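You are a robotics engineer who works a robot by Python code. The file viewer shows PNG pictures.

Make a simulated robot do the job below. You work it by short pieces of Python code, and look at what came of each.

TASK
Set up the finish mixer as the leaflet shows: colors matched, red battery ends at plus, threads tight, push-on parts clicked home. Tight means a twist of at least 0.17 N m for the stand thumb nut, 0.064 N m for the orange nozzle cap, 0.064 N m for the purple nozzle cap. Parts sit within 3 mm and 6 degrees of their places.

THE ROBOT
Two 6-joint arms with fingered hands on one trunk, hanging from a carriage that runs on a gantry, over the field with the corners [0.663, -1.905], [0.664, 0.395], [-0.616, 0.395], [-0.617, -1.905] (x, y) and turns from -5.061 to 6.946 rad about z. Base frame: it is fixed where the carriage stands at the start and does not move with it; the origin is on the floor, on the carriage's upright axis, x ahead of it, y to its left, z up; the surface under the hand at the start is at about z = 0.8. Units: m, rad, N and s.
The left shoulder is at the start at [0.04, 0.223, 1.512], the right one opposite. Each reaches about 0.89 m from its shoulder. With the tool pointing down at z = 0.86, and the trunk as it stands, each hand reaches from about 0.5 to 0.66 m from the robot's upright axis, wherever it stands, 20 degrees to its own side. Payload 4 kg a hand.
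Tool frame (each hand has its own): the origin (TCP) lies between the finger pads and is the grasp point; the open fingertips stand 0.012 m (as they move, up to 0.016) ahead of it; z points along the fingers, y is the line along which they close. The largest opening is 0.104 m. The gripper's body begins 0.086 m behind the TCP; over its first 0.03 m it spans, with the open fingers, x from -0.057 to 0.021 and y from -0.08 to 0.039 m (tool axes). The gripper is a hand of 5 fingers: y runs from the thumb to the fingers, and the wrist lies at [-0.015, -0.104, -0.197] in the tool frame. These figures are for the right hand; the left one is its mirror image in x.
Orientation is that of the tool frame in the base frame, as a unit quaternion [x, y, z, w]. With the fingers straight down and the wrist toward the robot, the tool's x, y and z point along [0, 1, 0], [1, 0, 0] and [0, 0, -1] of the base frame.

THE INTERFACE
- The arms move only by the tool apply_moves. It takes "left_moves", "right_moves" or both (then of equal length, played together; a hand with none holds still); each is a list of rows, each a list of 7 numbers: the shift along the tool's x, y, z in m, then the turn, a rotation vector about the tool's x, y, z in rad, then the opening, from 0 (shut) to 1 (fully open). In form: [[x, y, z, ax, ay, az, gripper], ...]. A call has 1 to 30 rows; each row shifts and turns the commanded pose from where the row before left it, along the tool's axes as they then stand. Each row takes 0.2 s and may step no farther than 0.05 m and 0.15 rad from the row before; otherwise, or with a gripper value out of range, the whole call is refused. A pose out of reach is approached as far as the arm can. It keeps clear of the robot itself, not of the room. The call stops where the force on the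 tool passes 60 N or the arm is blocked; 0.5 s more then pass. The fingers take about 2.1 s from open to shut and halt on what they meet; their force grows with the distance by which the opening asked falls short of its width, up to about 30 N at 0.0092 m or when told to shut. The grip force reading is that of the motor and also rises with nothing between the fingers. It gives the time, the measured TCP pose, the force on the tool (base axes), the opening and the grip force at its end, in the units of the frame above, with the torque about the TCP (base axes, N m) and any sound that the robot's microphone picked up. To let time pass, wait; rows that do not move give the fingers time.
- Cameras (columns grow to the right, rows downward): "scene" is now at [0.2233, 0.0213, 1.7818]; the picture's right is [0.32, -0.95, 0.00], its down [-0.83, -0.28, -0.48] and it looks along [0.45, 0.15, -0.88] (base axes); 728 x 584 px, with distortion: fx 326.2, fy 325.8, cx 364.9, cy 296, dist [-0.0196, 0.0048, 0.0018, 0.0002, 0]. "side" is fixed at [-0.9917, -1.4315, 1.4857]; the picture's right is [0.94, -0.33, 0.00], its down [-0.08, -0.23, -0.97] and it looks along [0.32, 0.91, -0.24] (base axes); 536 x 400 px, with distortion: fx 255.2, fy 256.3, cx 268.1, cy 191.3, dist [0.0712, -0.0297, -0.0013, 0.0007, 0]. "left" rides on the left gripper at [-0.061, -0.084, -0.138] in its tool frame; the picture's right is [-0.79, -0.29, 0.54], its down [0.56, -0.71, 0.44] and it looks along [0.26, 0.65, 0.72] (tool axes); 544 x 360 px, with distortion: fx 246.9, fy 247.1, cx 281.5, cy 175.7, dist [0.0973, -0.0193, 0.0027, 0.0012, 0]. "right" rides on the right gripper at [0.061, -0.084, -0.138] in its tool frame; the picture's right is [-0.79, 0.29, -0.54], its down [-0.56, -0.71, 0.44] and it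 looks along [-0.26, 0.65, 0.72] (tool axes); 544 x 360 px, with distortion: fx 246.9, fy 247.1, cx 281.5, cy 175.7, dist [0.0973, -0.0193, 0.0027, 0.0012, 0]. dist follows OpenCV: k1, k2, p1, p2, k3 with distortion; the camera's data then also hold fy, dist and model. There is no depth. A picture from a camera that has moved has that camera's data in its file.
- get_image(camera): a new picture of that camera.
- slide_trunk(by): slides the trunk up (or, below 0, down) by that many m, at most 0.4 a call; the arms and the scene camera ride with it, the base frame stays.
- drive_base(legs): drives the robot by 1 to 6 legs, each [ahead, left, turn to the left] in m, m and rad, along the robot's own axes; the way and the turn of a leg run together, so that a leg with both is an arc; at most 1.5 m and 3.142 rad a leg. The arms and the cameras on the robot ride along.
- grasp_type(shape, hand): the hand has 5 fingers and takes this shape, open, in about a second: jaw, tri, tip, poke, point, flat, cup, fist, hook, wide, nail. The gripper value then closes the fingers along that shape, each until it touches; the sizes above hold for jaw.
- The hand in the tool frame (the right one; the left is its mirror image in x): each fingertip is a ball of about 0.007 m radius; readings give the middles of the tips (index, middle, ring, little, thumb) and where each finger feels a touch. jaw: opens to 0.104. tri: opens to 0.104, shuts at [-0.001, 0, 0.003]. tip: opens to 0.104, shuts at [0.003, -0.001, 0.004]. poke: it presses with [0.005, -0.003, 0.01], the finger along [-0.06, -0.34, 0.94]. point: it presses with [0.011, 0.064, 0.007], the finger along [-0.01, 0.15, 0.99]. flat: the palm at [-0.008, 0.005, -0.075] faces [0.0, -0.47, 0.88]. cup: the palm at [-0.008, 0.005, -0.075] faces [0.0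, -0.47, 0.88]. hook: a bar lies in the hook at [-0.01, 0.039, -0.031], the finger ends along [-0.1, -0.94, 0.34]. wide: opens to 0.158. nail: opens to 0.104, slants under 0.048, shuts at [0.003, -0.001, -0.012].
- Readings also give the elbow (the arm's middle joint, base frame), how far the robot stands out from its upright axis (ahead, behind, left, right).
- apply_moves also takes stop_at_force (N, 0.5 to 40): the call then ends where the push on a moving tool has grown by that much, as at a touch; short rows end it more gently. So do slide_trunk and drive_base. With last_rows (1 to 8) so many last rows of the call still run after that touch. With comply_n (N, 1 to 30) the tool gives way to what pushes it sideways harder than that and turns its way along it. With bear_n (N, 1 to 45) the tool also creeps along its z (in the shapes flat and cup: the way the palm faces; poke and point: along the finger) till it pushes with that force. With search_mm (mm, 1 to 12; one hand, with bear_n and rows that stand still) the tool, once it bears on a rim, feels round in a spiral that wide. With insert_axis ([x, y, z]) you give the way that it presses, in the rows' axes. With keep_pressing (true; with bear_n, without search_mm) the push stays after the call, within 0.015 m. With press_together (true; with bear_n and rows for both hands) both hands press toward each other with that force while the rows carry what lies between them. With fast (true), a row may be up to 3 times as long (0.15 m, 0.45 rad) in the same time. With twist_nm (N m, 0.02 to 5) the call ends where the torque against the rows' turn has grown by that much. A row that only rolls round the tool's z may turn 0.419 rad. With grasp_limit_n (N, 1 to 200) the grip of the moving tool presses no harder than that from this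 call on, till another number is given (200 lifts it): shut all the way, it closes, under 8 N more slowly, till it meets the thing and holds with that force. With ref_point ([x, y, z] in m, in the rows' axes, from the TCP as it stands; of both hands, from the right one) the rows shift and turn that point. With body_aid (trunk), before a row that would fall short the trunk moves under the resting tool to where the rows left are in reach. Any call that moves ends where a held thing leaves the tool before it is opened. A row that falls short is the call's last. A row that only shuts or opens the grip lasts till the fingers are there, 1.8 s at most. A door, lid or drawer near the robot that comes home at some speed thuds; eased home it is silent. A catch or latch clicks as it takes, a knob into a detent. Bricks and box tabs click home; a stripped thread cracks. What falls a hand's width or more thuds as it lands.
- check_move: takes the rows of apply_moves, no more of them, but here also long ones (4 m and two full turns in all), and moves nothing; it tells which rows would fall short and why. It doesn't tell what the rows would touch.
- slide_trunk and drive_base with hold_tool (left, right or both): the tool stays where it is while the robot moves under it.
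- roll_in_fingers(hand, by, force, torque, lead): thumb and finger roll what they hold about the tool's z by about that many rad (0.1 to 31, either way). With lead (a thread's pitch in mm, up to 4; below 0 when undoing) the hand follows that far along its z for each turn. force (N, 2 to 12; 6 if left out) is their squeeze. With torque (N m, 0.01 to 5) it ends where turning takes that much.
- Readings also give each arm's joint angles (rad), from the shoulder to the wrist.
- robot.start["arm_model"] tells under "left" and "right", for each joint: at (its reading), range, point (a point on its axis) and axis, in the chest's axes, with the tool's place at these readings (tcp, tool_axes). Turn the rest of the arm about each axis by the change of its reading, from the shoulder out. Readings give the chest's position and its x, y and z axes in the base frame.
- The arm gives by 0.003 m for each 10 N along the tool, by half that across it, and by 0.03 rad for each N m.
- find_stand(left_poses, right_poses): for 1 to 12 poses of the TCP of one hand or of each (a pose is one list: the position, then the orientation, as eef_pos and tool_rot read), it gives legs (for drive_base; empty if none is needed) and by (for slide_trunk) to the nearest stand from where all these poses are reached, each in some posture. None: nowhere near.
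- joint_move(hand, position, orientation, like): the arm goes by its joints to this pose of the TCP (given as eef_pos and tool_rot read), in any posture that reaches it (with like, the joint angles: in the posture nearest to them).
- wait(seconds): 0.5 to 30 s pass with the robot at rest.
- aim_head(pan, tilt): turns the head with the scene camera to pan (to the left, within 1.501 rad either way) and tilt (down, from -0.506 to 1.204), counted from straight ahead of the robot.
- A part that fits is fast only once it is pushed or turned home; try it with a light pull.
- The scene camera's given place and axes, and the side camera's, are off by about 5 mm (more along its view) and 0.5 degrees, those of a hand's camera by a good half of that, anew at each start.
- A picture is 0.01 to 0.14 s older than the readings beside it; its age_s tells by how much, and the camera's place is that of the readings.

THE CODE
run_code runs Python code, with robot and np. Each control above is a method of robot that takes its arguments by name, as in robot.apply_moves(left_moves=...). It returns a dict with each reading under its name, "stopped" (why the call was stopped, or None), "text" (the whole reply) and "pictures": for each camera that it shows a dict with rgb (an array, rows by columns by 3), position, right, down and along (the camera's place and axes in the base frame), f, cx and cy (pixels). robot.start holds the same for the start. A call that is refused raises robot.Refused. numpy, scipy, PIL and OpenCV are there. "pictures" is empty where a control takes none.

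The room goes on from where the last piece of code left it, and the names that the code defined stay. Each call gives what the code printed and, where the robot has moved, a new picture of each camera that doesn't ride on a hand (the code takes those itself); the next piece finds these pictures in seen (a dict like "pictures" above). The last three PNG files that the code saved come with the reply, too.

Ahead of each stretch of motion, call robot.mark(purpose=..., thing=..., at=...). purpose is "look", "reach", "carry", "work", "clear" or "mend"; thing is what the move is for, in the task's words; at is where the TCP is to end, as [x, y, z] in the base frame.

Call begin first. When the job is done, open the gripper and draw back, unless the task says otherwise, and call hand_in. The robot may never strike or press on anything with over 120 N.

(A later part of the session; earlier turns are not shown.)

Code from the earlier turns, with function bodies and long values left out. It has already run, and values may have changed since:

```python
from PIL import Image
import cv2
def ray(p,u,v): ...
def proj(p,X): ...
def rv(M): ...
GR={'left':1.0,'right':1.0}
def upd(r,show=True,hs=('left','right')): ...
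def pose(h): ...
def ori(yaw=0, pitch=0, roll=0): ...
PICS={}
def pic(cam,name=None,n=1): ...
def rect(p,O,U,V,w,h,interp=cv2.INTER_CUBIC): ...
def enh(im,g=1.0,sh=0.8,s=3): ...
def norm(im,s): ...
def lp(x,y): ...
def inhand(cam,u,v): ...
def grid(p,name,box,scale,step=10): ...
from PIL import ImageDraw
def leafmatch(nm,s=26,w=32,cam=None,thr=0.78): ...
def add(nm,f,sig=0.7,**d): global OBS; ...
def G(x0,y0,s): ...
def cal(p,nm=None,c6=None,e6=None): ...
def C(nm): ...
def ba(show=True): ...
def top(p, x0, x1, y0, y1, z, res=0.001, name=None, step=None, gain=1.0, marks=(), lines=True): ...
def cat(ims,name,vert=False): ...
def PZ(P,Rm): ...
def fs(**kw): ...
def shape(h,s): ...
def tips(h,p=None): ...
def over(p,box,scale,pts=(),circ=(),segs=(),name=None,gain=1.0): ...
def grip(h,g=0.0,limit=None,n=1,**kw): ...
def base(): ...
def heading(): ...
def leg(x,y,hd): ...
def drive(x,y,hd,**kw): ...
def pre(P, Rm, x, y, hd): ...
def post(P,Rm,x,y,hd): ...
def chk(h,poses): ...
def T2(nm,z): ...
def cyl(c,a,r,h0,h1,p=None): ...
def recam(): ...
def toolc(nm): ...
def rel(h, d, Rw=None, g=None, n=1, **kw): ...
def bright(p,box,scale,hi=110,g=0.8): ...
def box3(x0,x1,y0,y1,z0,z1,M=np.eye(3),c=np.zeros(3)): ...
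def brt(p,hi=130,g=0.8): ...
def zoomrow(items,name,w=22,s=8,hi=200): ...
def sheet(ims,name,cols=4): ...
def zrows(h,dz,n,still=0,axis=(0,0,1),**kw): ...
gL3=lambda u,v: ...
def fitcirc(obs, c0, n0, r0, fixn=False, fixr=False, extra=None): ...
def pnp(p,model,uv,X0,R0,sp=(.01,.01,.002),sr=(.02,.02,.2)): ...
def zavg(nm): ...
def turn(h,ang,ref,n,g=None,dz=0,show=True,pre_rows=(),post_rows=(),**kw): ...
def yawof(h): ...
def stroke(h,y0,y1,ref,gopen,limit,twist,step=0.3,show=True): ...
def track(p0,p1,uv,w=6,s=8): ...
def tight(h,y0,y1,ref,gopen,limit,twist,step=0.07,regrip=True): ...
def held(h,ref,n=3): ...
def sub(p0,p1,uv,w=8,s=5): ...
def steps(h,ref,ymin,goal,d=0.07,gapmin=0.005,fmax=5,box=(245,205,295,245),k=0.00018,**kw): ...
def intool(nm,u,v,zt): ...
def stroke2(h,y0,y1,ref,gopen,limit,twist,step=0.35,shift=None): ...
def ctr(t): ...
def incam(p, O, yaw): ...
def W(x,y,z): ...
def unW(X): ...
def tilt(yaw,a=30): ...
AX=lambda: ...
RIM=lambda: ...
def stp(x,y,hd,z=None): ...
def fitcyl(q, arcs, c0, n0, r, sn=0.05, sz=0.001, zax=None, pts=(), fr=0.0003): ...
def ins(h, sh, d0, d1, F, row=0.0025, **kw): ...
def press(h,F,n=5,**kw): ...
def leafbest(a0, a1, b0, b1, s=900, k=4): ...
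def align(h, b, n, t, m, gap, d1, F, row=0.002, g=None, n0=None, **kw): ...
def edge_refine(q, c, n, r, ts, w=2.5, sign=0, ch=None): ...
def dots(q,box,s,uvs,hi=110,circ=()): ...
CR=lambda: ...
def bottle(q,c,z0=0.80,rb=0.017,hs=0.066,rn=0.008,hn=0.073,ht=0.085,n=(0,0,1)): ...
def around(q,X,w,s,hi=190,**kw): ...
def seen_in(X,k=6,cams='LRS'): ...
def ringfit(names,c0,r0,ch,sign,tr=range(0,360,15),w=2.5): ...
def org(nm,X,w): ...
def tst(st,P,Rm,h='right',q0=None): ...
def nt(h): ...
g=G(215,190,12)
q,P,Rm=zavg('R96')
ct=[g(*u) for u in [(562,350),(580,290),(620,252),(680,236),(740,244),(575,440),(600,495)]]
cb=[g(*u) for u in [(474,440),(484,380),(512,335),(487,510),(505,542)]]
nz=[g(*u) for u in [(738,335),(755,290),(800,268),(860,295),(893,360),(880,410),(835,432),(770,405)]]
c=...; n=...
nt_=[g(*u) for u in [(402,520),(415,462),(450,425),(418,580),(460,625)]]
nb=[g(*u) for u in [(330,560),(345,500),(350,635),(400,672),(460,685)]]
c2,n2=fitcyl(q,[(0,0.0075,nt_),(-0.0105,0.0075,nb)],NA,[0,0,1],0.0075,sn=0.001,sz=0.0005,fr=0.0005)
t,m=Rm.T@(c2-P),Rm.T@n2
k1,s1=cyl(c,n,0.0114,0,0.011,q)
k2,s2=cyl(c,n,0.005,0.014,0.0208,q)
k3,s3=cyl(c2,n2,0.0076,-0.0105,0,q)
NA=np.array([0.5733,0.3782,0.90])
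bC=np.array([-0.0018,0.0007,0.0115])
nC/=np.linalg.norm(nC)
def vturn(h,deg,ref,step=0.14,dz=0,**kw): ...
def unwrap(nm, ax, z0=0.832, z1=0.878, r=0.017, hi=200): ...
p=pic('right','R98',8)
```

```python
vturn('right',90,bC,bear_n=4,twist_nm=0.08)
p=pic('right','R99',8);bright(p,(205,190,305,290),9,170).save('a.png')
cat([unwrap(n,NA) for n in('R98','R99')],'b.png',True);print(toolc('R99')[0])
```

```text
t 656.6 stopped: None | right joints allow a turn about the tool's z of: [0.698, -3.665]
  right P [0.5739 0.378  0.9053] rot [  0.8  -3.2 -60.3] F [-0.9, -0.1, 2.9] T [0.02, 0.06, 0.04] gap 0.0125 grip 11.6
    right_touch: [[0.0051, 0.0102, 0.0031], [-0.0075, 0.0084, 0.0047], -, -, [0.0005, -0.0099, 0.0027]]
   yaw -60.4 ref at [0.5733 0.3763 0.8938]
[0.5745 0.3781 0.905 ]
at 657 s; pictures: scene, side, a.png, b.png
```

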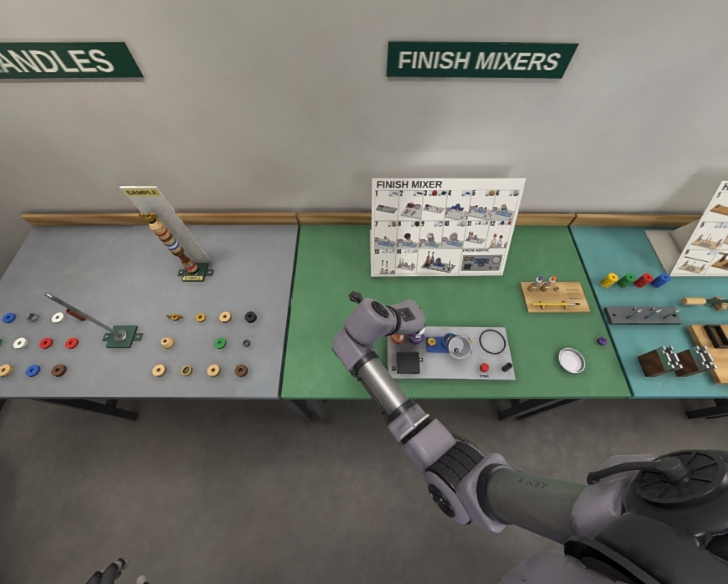

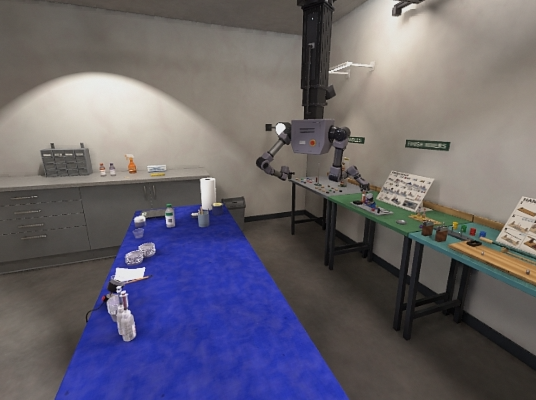

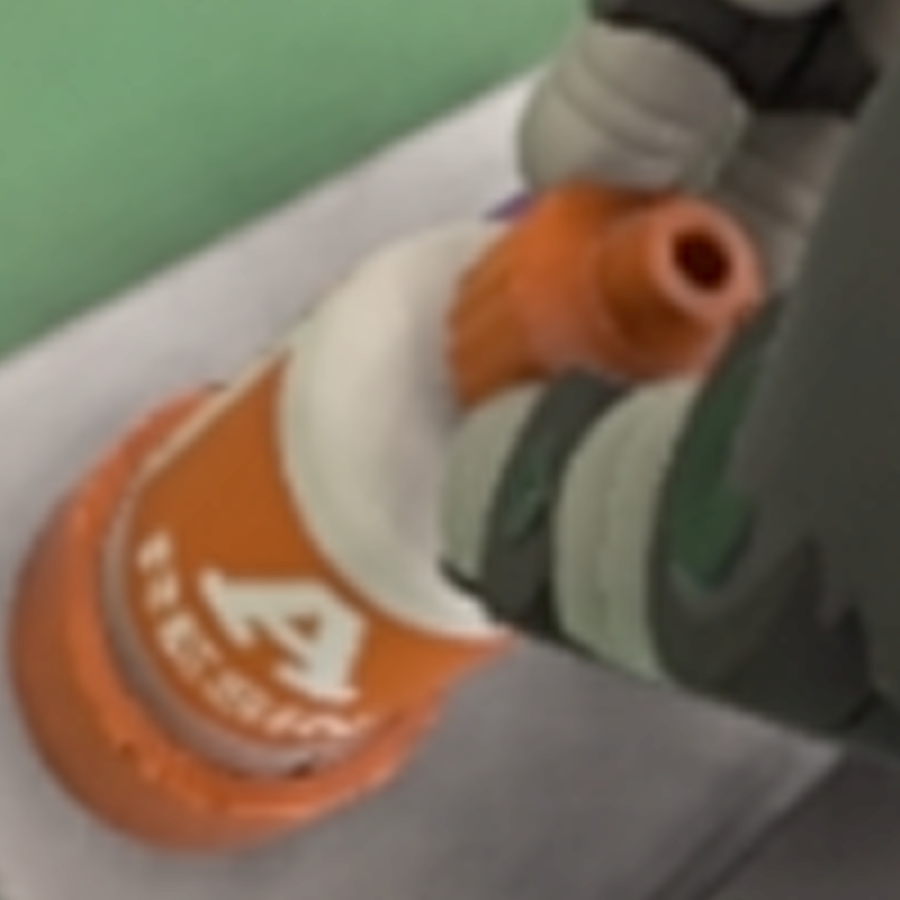

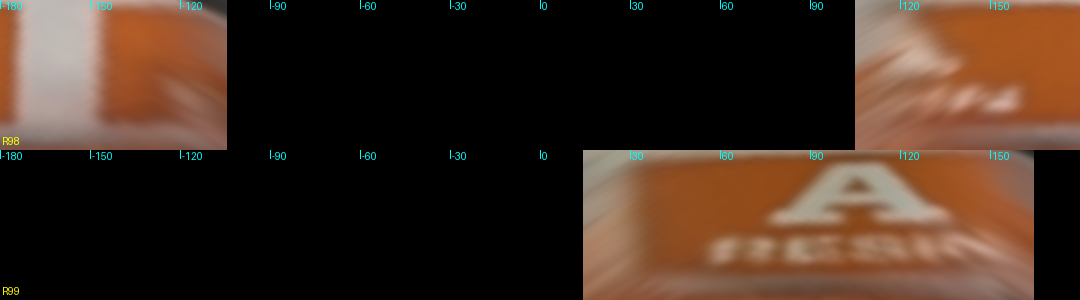

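```python
GC=np.array([-0.0011,0.0002,0.004])
def Pavg(nm): return (toolc(nm)[0]+PICS[nm]['tool'][0])/2
def regrip(h,axis,z,yaw,nm,gopen=0.30,limit=13,ref=GC):
    # open, level and centre in one row, wind back by pure rolls, shut
    P=Pavg(nm);Rm=pose(h)[1];R1=ori(yawof(h));P1=np.array([axis[0],axis[1],0])-R1@(ref*[1,1,0])+[0,0,z]
    sh=Rm.T@((P1+R1@ref)-(P+Rm@ref));w=rv(Rm.T@R1);back=np.radians(yaw-yawof(h));nb=int(np.ceil(abs(back)/0.38))
    rows=[[0,0,0,0,0,0,gopen],[*sh,*w,gopen]]+[[0,0,0,0,0,-back/nb,gopen]]*nb+[[0,0,0,0,0,0,0]]*2
    r=upd(robot.apply_moves(**{h+'_moves':[[float(x) for x in r] for r in rows]},ref_point=[float(x) for x in ref],grasp_limit_n=limit),hs=(h,));GR[h]=0;print('   yaw %.1f'%yawof(h),'shift',sh.round(4));return r
regrip('right',NA,0.9032,110,'R99')
p=pic('right','R100',8);bright(p,(205,190,305,290),9,170).save('a.png')
cat([unwrap(n,NA) for n in('R97','R100')],'b.png',True);print(toolc('R100')[0])
```

```text
t 661.5 stopped: None | right joints allow a turn about the tool's z of: [3.665, -0.698]
  right P [0.5721 0.3789 0.902 ] rot [  0.2  -0.2 110.2] F [0.4, 0.5, 0.3] T [0.01, 0.02, 0.04] gap 0.0138 grip 8.9
    right_mean force: [-0.39, 0.17, 0.21]
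    right_touch: [[0.0045, 0.0093, 0.0041], [-0.0071, 0.0086, 0.0047], -, -, [0.0009, -0.0111, 0.003]]
   yaw 110.2 shift [ 0.0001 -0.001   0.0019]
[0.5725 0.378  0.9022]
at 661 s; pictures: scene, side, a.png, b.png
```

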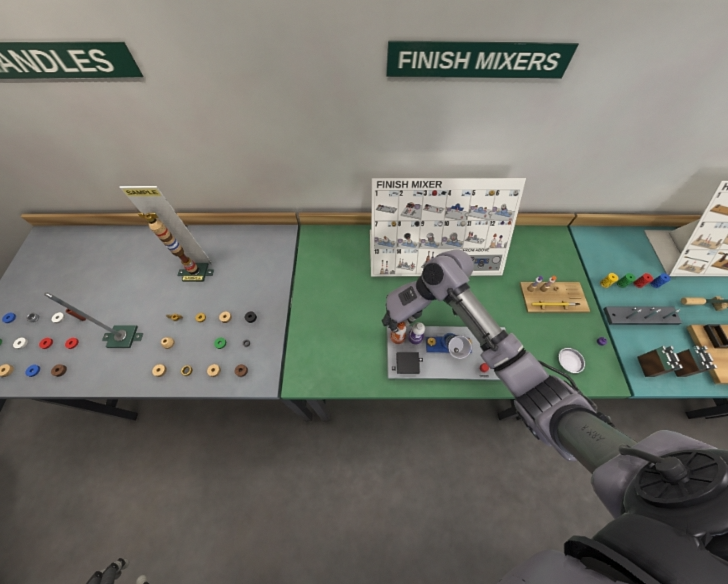

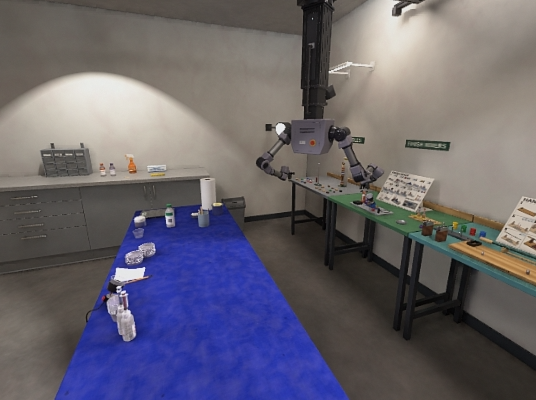

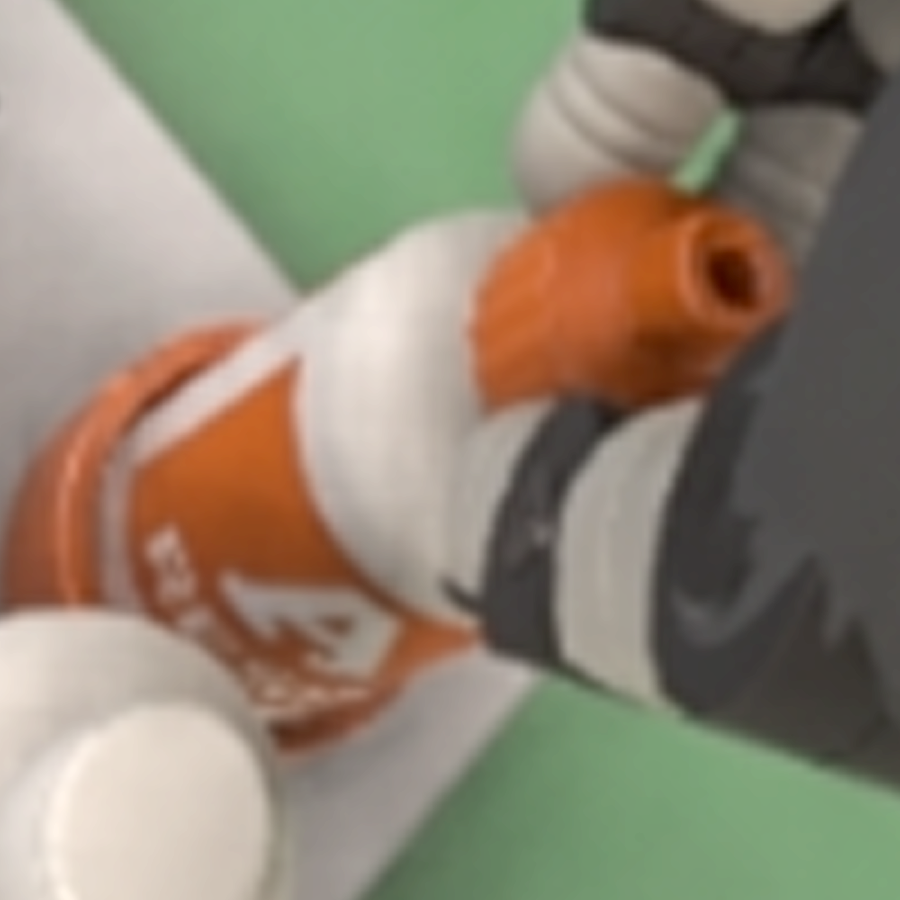

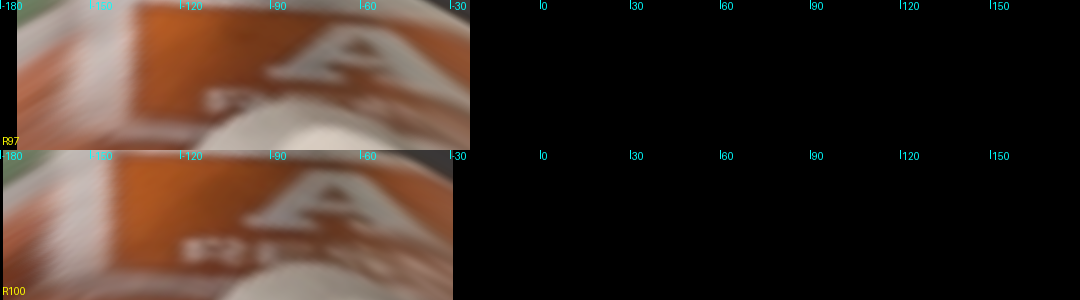

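```python
def rturn(h,deg,ref=GC,step=0.25,**kw):
    n=int(np.ceil(np.radians(abs(deg))/step));r=turn(h,np.radians(deg),ref,n,**kw)
    P,Rm=pose(h);print('   yaw %.1f'%yawof(h),'ref at',(P+Rm@np.array(ref)).round(4));return r
rturn('right',170,bear_n=4,twist_nm=0.08)
p=pic('right','R101',8);bright(p,(205,190,305,290),9,170).save('a.png')
cat([unwrap(n,NA) for n in('R99','R101')],'b.png',True);print(toolc('R101')[0])
```

```text
t 664.4 stopped: None | right joints allow a turn about the tool's z of: [0.698, -3.665]
  right P [0.5747 0.3785 0.9004] rot [  0.2  -0.2 -59.6] F [0.3, 1.1, 5.5] T [0.02, -0.05, 0.02] gap 0.0144 grip 13.6
    right_touch: [[0.0048, 0.0088, 0.0039], [-0.0064, 0.0081, 0.0033], -, -, [0.0005, -0.0108, 0.0019]]
   yaw -59.6 ref at [0.5739 0.3778 0.8964]
[0.5749 0.3785 0.9012]
at 664 s; pictures: scene, side, a.png, b.png
```

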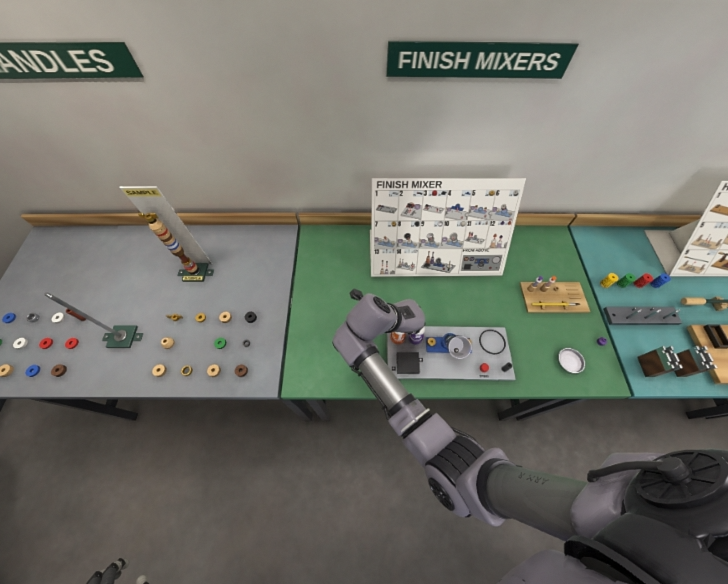

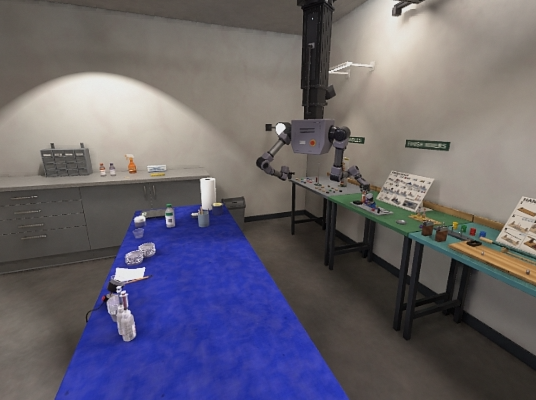

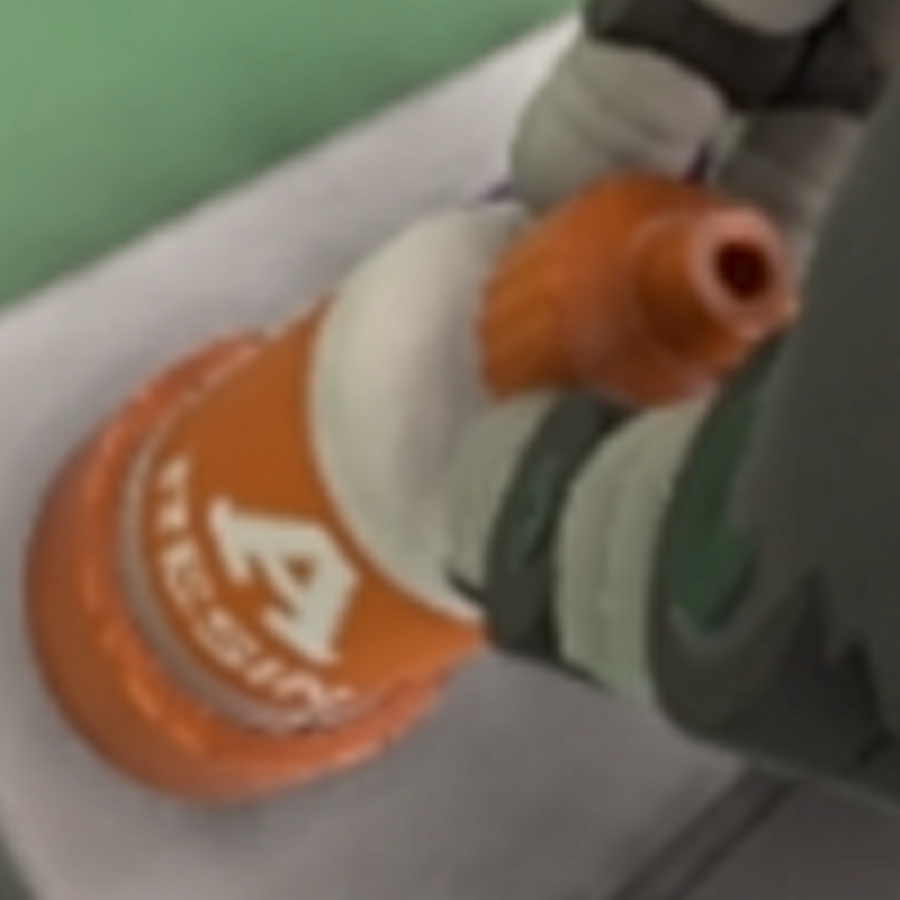

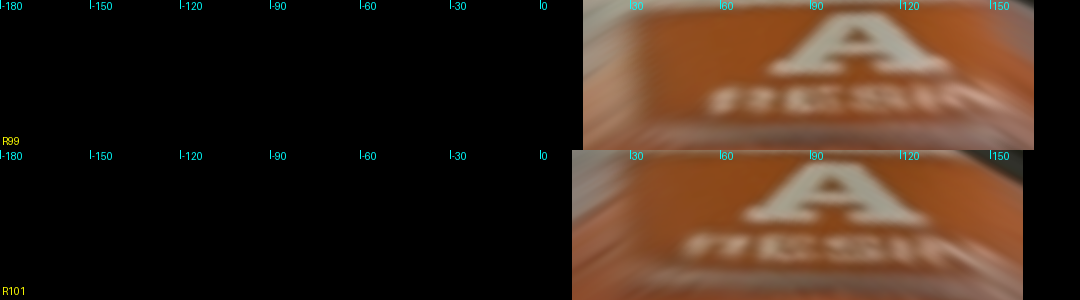

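```python
def hz(nm,uv,ax):
    o,w=ray(C(nm),*uv);s=((np.array(ax[:2])-o[:2])@w[:2])/(w[:2]@w[:2]);return (o+w*s)[2]
g=G(205,190,9)
print([round(hz(n,uv,NA),4) for n,uv in [('R97',G(215,190,11)(742,312)),('R98',g(707,258)),('R99',g(700,260)),('R100',g(730,277)),('R101',g(741,270))]])
NA=np.array([0.5736,0.3782,0.90])
regrip('right',NA,0.9015,110,'R101')
rturn('right',170,bear_n=4,twist_nm=0.08)
p=pic('right','R102',8);bright(p,(205,190,305,290),9,170).save('a.png')
cat([unwrap(n,NA) for n in('R101','R102')],'b.png',True);print(toolc('R102')[0])
```

```text
[np.float64(0.9164), np.float64(0.9174), np.float64(0.916), np.float64(0.915), np.float64(0.9154)]
t 668.9 stopped: None | right joints allow a turn about the tool's z of: [3.665, -0.698]
  right P [0.5721 0.3788 0.898 ] rot [ -0.1  -0.1 109.8] F [0.1, -1.1, 0.2] T [0.01, 0.0, -0.01] gap 0.0123 grip 13.6
    right_mean force: [-0.01, -0.03, 0.29]
    right_touch: [[0.0043, 0.0096, 0.0029], [-0.0077, 0.0093, 0.0044], -, -, [0.0006, -0.0096, 0.0024]]
   yaw 109.8 shift [-0.0001 -0.0006 -0.0007]
t 671.8 stopped: None | right joints allow a turn about the tool's z of: [0.698, -3.665]
  right P [0.5759 0.3793 0.8982] rot [  0.4  -0.3 -60.5] F [0.3, 0.4, 3.6] T [-0.03, -0.04, 0.02] gap 0.0124 grip 12.9
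    right_touch: [[0.003, 0.0103, 0.004], [-0.0067, 0.0085, 0.0074], -, -, [0.0006, -0.011, 0.0027]]
   yaw -60.5 ref at [0.5751 0.3786 0.8942]
[0.5761 0.3797 0.8984]
at 672 s; pictures: scene, side, a.png, b.png
```

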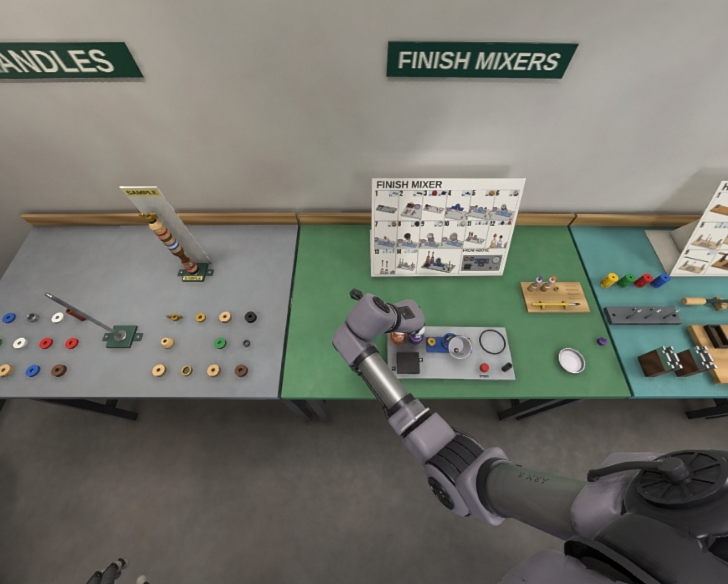

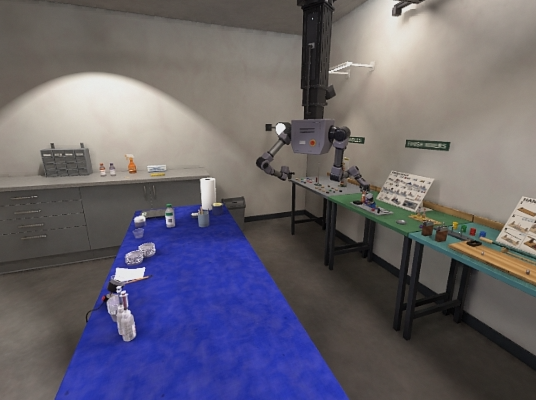

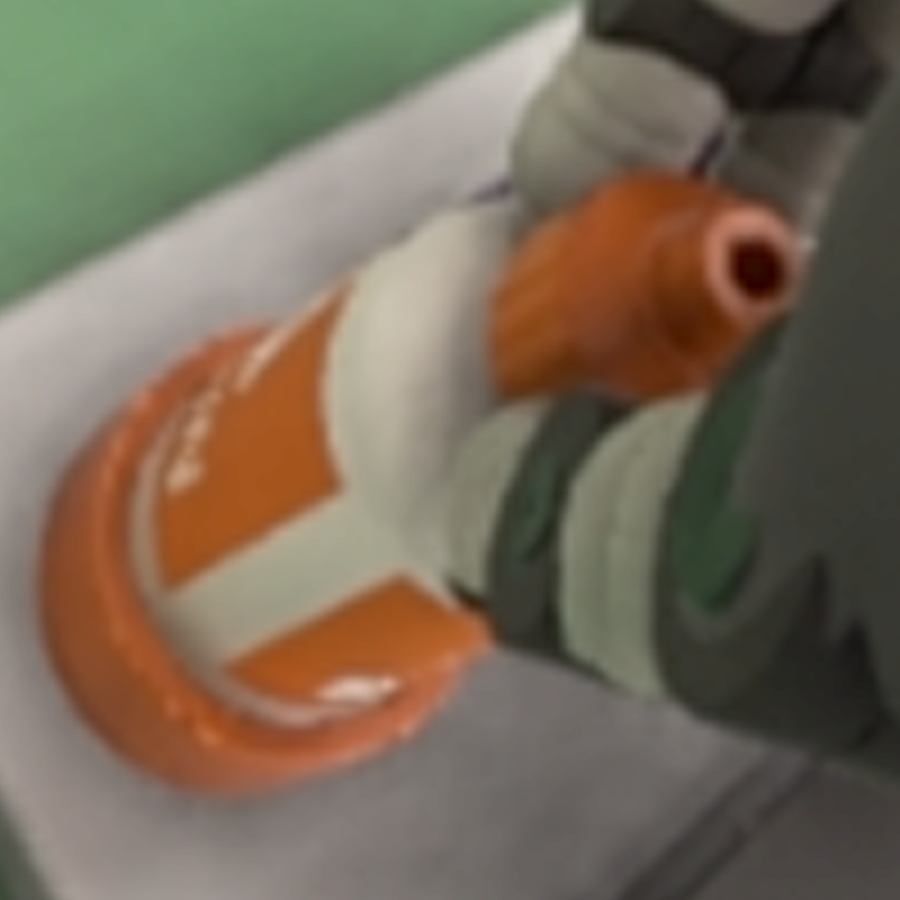

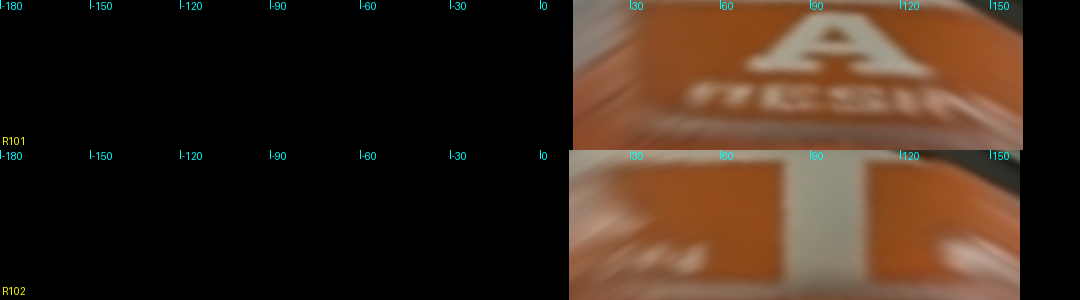

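```python
g=G(205,190,9);print(hz('R102',g(756,265),NA))
def capfit(nm,ax,show=None):
    # ring rim + cap fitted in one picture; prints the cap's height over the ring's top
    q=C(nm);return q
q=C('R102');P,Rm=toolc('R102')
ct=[g(*u) for u in [(563,290),(575,230),(600,190),(650,171),(700,178),(578,355),(600,390)]]
cb=[g(*u) for u in [(488,330),(497,275),(525,235),(497,385)]]
nz=[g(*u) for u in [(703,255),(715,218),(748,205),(780,218),(715,295),(745,315)]]
lb=[g(*u) for u in [(322,400),(330,335),(352,285),(338,487),(405,573),(460,608)]]
c,n=fitcyl(q,[(0.011,0.0114,ct),(0,0.0114,cb),(0.0208,0.005,nz)],P+Rm@[-0.0012,0,0.005],[0,0,1],0.0114,sn=0.01,sz=0.003,fr=0.0001,pts=[(0.0208,g(756,265))],)
print(Rm.T@(c-P))
for nm in('R96','R102'):
    q=C(nm)
for z in(0.003,0.005,0.007):
    c,n=fitcyl(q,[(0.011,0.0114,ct),(0,0.0114,cb),(0.0208,0.005,nz)],P+Rm@[-0.0012,0,z],[0,0,1],0.0114,sn=0.01,sz=0.0001,fr=0.0001,pts=[(0.0208,g(756,265))]);print(z,Rm.T@(c-P))
s=pic('scene','S31',12);sd=pic('side',None,8)
around(C('S31'),NA,30,14,220).save('a.png')
```

```text
0.9129705846976123
cyl c [0.5736 0.3767 0.8903] n [-0.0032 -0.0133  0.9999] dr -0.0002 rms 0.29
[-0.0036  0.0013  0.0081]
cyl c [0.5736 0.3805 0.8954] n [ 0.0057 -0.0036  1.    ] dr -0.0003 rms 0.41
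0.003 [-0.0017 -0.0019  0.003 ]
cyl c [0.5736 0.379  0.8934] n [ 0.0022 -0.0076  1.    ] dr -0.0002 rms 0.34
0.005 [-0.0025 -0.0007  0.005 ]
cyl c [0.5736 0.3776 0.8914] n [-0.0013 -0.0113  0.9999] dr -0.0002 rms 0.30
0.007 [-0.0032  0.0006  0.007 ]
at 672 s; pictures: a.png
```

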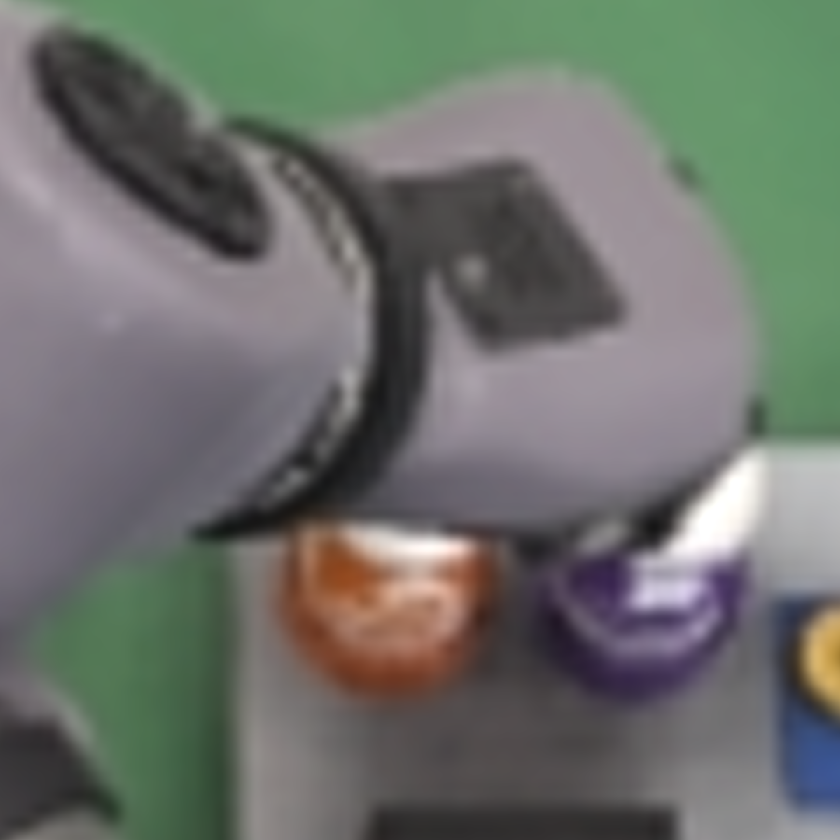

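```python
NA=np.array([0.5737,0.3784,0.90])
regrip('right',NA,0.9035,112,'R102',limit=16)
p=pic('right','R103',8);print(toolc('R103')[0])
def meanF(h,n=1):
    F=[];T=[]
    for i in range(n):
        r=upd(robot.wait(seconds=0.5),show=False);F.append(r[h+'_mean force']);T.append(r[h+'_wrist_torque'])
    return np.mean(F,0),np.mean(T,0)
Rm=pose('right')[1];dv=Rm.T@np.array([0,-1.,0])
r=upd(robot.apply_moves(right_moves=[[*map(float,dv*0.0012),0,0,0,0]]*3+[[0,0,0,0,0,0,0]]*2),hs=('right',))
p=pic('right','R104',8);cat([bright(PICS[n],(205,190,305,290),6,170) for n in('R103','R104')],'a.png')
cat([unwrap(n,NA) for n in('R103','R104')],'b.png',True)
```

```text
t 676.6 stopped: None | right joints allow a turn about the tool's z of: [3.665, -0.698]
  right P [0.5716 0.3789 0.9003] rot [  0.3   0.5 112.1] F [0.0, 0.1, -1.3] T [-0.01, 0.01, -0.01] gap 0.0139 grip 15.8
    right_mean force: [0.08, 0.17, 0.18]
    right_touch: [[0.003, 0.0089, 0.0041], [-0.0084, 0.0118, 0.0039], -, -, [-0.0018, -0.0093, 0.0032]]
   yaw 112.1 shift [-0.0014 -0.0004 -0.0052]
[0.5691 0.3786 0.901 ]
t 677.7 stopped: None | right joints allow a turn about the tool's z of: [3.665, -0.698]
  right P [0.5696 0.3743 0.9007] rot [  0.3   0.5 112.3] F [-0.4, 0.4, -0.6] T [0.06, -0.01, 0.03] gap 0.0129 grip 16.3
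    right_mean force: [-0.42, 0.61, 0.36]
    right_touch: [[0.0025, 0.0096, 0.0044], [-0.0079, 0.0116, 0.0023], -, -, [-0.0023, -0.01, 0.0031]]
at 678 s; pictures: scene, side, a.png, b.png
```

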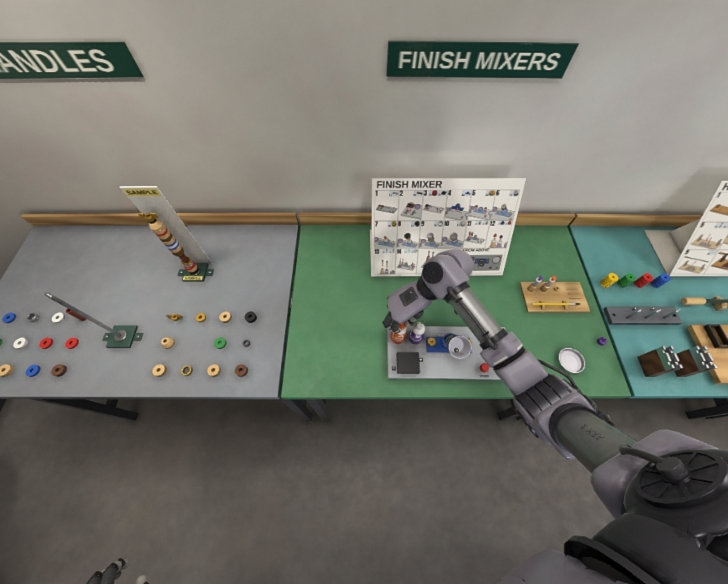

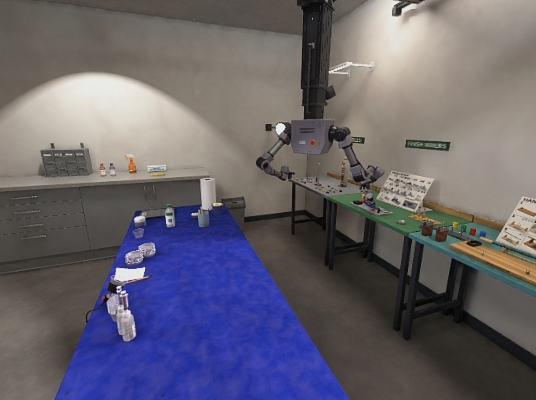

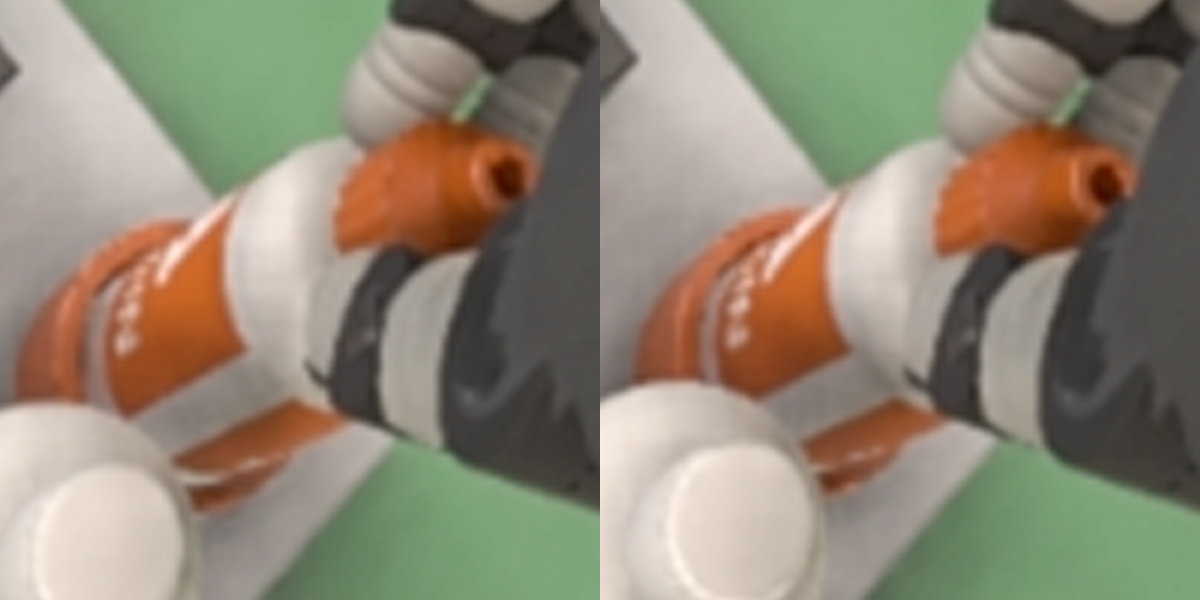

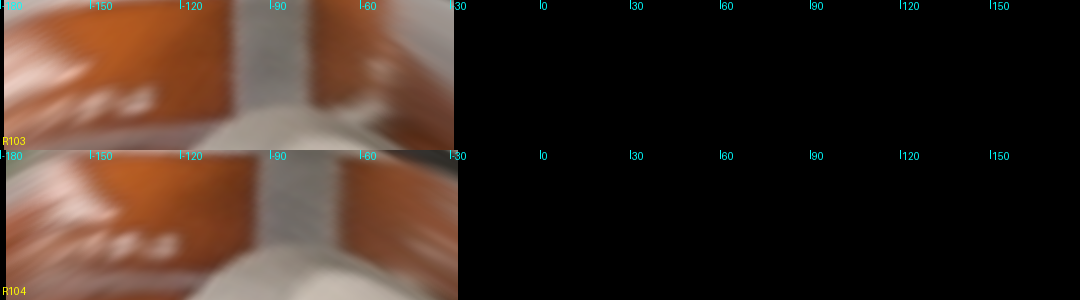

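```python
robot.mark(purpose='mend',thing='orange nozzle cap',at=[0.5728,0.3778,0.9015])
Rm=pose('right')[1];s1=Rm.T@np.array([0,0.0036,0.]);s2=Rm.T@np.array([0.0027,0.0007,0.0008])
upd(robot.apply_moves(right_moves=[[*map(float,s1),0,0,0,0],[0,0,0,0,0,0,0.27],[*map(float,s2),0,0,0,0.27],[0,0,0,0,0,0,0],[0,0,0,0,0,0,0],[0,0,0,0,0,0,0]],grasp_limit_n=17),hs=('right',))
p=pic('right','R105',8)
robot.mark(purpose='work',thing='orange nozzle cap',at=[0.5728,0.372,0.901])
r=upd(robot.apply_moves(right_moves=[[*map(float,dv*0.0014+[0,0,0.0003]),0,0,0,0]]*4+[[0,0,0,0,0,0,0]]*2),hs=('right',))
p=pic('right','R106',8);cat([bright(PICS[n],(205,190,305,290),6,170) for n in('R105','R106')],'a.png')
```

```text
t 680.6 stopped: None | right joints allow a turn about the tool's z of: [3.665, -0.698]
  right P [0.5727 0.3798 0.9021] rot [  0.3   0.5 112.1] F [-0.4, -0.4, 0.4] T [0.0, 0.03, 0.02] gap 0.0127 grip 16.4
    right_mean force: [0.02, -0.05, 0.58]
    right_touch: [[0.0057, 0.0091, 0.0039], [-0.005, 0.008, 0.003], -, -, [0.0007, -0.0127, 0.0034]]
t 681.9 stopped: None | right joints allow a turn about the tool's z of: [3.665, -0.698]
  right P [0.5737 0.3741 0.9025] rot [  0.5   0.5 112.1] F [0.5, 2.5, 3.3] T [0.08, 0.05, -0.01] gap 0.0122 grip 16.7
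    right_mean force: [-0.66, 1.97, 3.29]
    right_touch: [[0.0056, 0.0088, 0.0038], [-0.0052, 0.0086, 0.003], -, -, [0.0008, -0.0126, 0.003]]
at 682 s; pictures: scene, side, a.png
```

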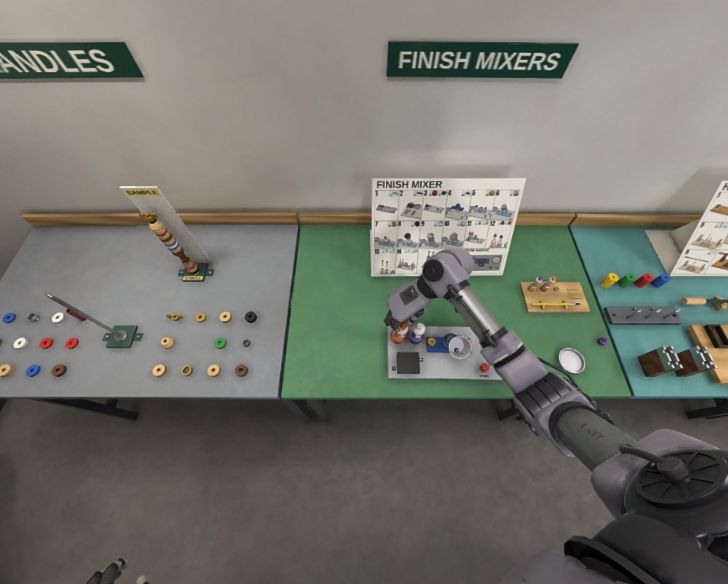

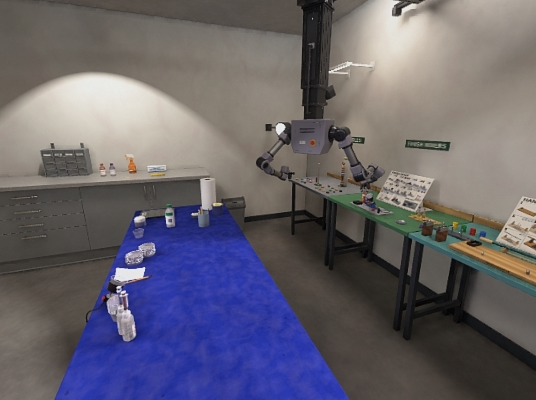

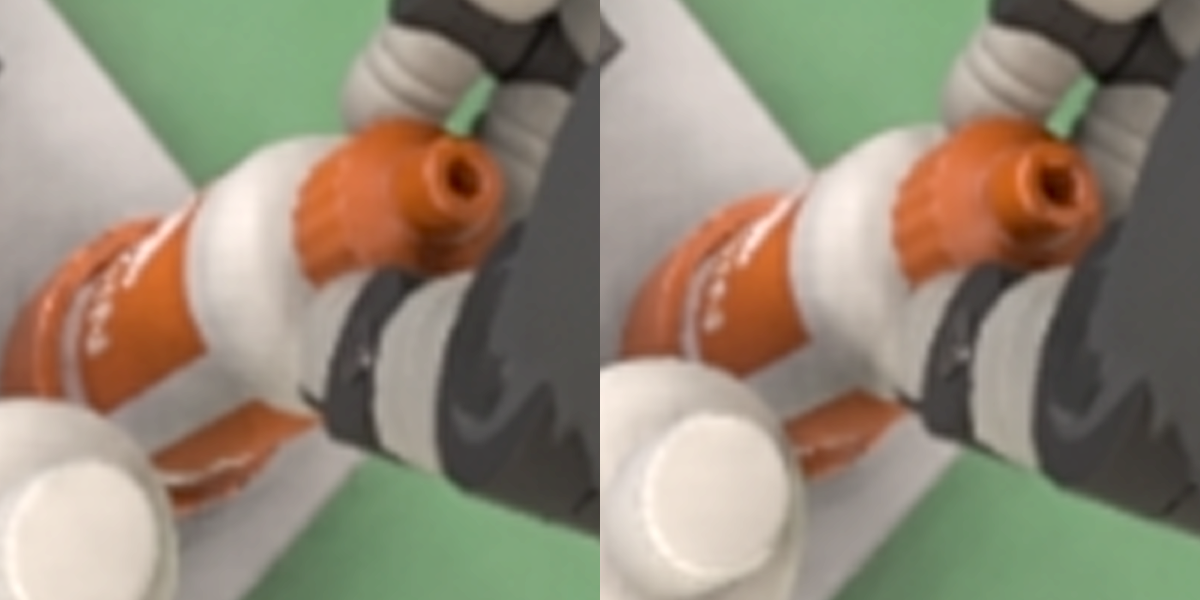

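```python
refA=np.array([0.0003,-0.001,0.004])
Rm=pose('right')[1];w=Rm.T@np.array([0.045,0.0,0]);s=Rm.T@np.array([0,-0.0012,0])
r=upd(robot.apply_moves(right_moves=[[*map(float,s/2),*map(float,w/2),0]]*2+[[0,0,0,0,0,0,0]]*2,ref_point=[float(x) for x in refA]),hs=('right',))
pic('right','R107',6)
def tsteps(h,ref,n,goal,d=0.08,box=(205,190,305,290)):
    out=[];ims=[]
    for i in range(n):
        r=upd(robot.apply_moves(**{h+'_moves':[[0,0,0,0,0,d,0]]},ref_point=[float(x) for x in ref]),show=False);P,Rm=pose(h)
        F=np.array(r[h+'_ft_force']);T=float(-(np.array(r[h+'_wrist_torque'])-np.cross(Rm@np.array(ref),F))@Rm[:,2]);out.append(T)
        print('yaw %.1f T %.3f'%(yawof(h),T),F,r[h+'_wrist_torque'],r[h+'_finger_gap'],r[h+'_grip_force'],nt(h),r.get('heard'),r['stopped'])
        ims.append(bright(pic(h,n=2),box,4,170))
        if len(out)>1 and (out[-1]+out[-2])/2>=goal or T>goal*1.5 or r[h+'_finger_gap']<0.009 or np.hypot(*F[:2])>4.5 or r.get('heard'): break
    sheet(ims,'a.png',4);return out
tsteps('right',refA,6,0.10)
pic('right','R108',6);cat([unwrap(n,NA+[0,-0.003,0]) for n in('R107','R108')],'b.png',True)
```

```text
t 682.8 stopped: None | right joints allow a turn about the tool's z of: [3.665, -0.698]
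  right P [0.5743 0.3728 0.9023] rot [  2.   -1.8 112. ] F [-1.4, 1.5, 2.9] T [0.06, 0.03, 0.0] gap 0.0124 grip 16.5
    right_mean force: [-0.88, 1.32, 2.86]
    right_touch: [[0.0055, 0.0095, 0.0044], [-0.0065, 0.0071, 0.0031], -, -, [0.0014, -0.0127, 0.0028]]
yaw 107.5 T 0.059 [-0.4  0.9  2.7] [0.06, 0.05, 0.06] 0.0123 16.9 3 None None
yaw 102.9 T 0.019 [-0.5  2.3  2.3] [0.08, 0.04, 0.02] 0.0121 17.2 3 None None
yaw 98.7 T -0.009 [-0.8  1.5  2.6] [0.02, 0.02, -0.01] 0.0121 17.0 3 None None
yaw 94.1 T 0.003 [-1.1  1.2  2.9] [0.03, -0.03, 0.0] 0.0121 16.8 3 None None
yaw 89.4 T 0.001 [-0.6  1.3  3.9] [0.07, 0.02, 0.0] 0.0121 16.7 3 None None
yaw 84.7 T 0.020 [-0.7  0.2  3.9] [0.05, 0.02, 0.02] 0.012 16.8 3 None None
at 687 s; pictures: scene, side, a.png, b.png
```

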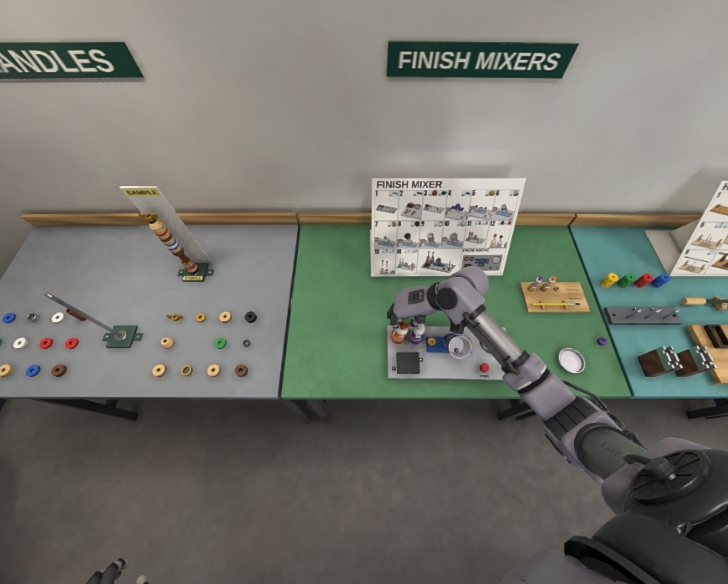

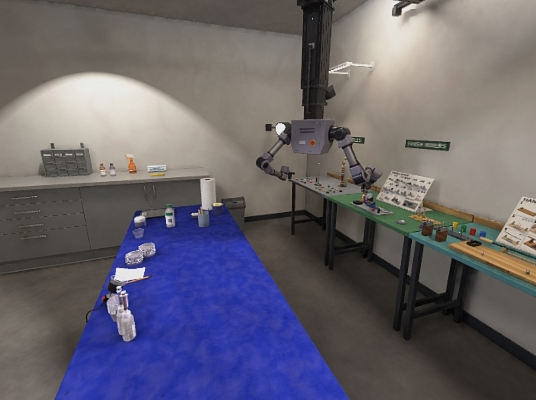

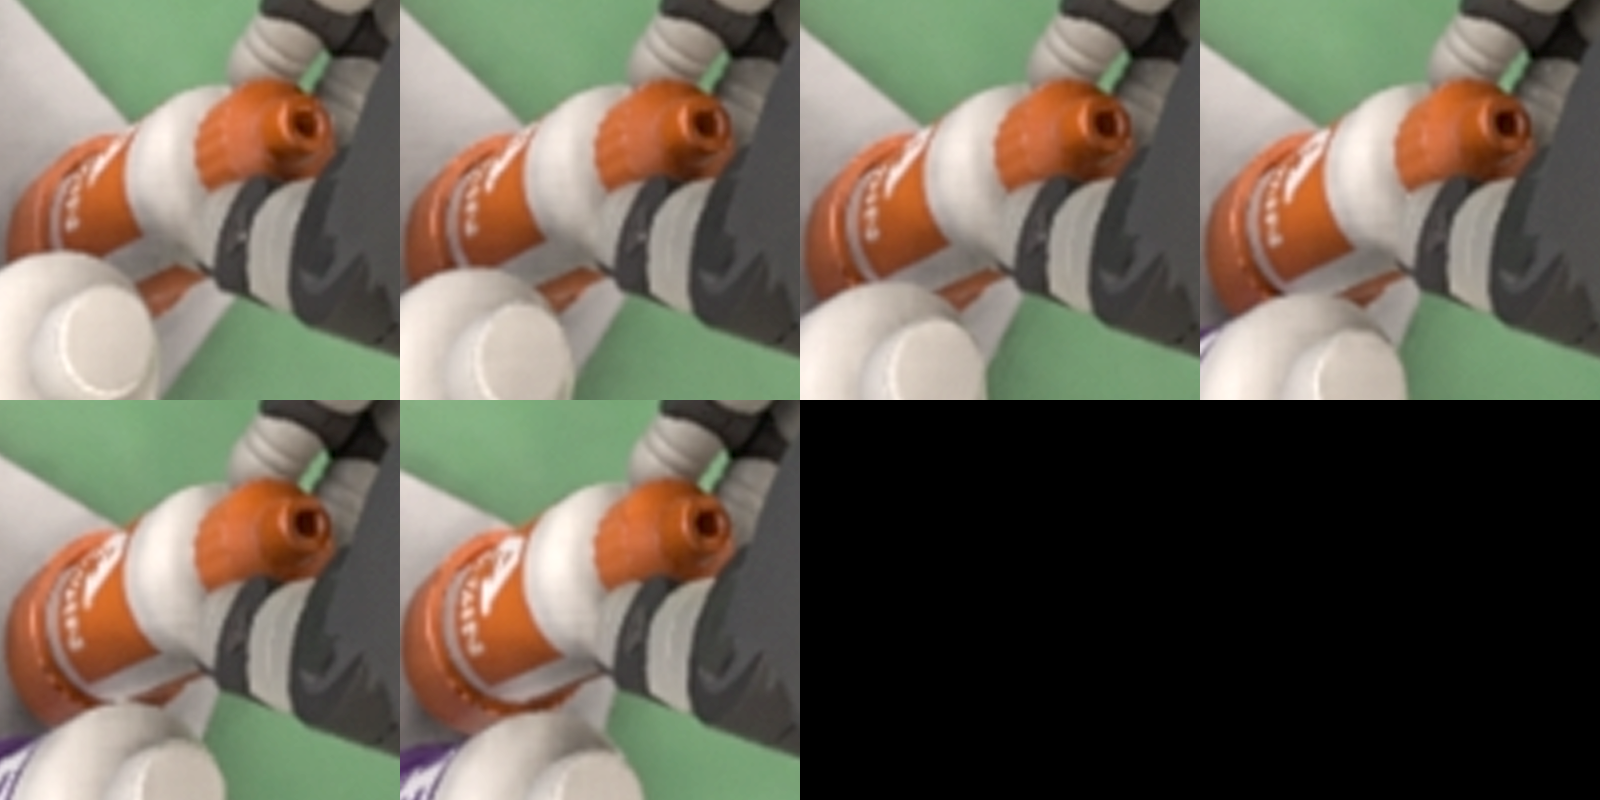

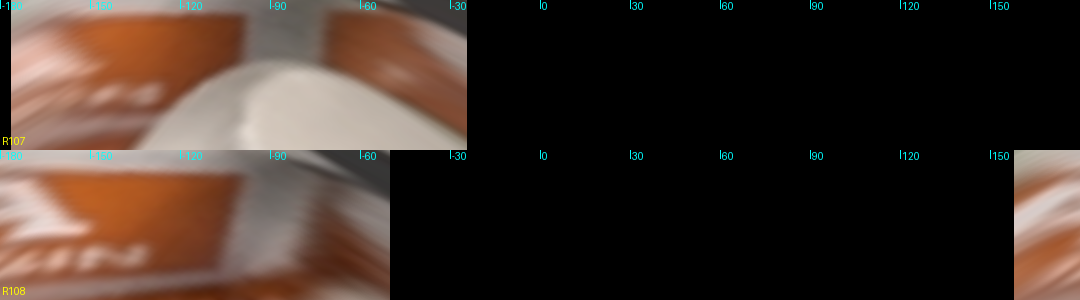

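```python
rturn('right',70,refA,step=0.12,dz=0.0005,twist_nm=0.085)
p=pic('right','R109',8);bright(p,(205,190,305,290),8,170).save('a.png')
cat([unwrap(n,NA+[0,-0.003,0]) for n in('R108','R109')],'b.png',True)
```

```text
t 689.3 stopped: None | right joints allow a turn about the tool's z of: [1.92, -2.443]
  right P [0.5749 0.3716 0.9013] rot [ 2.4  0.  14.5] F [0.5, 1.0, 2.6] T [0.03, 0.0, 0.0] gap 0.012 grip 17.0
    right_touch: [[0.0055, 0.008, 0.0047], [-0.0061, 0.0066, 0.0031], -, -, [0.001, -0.0115, 0.0032]]
   yaw 14.5 ref at [0.5738 0.3718 0.8973]
at 689 s; pictures: scene, side, a.png, b.png
```

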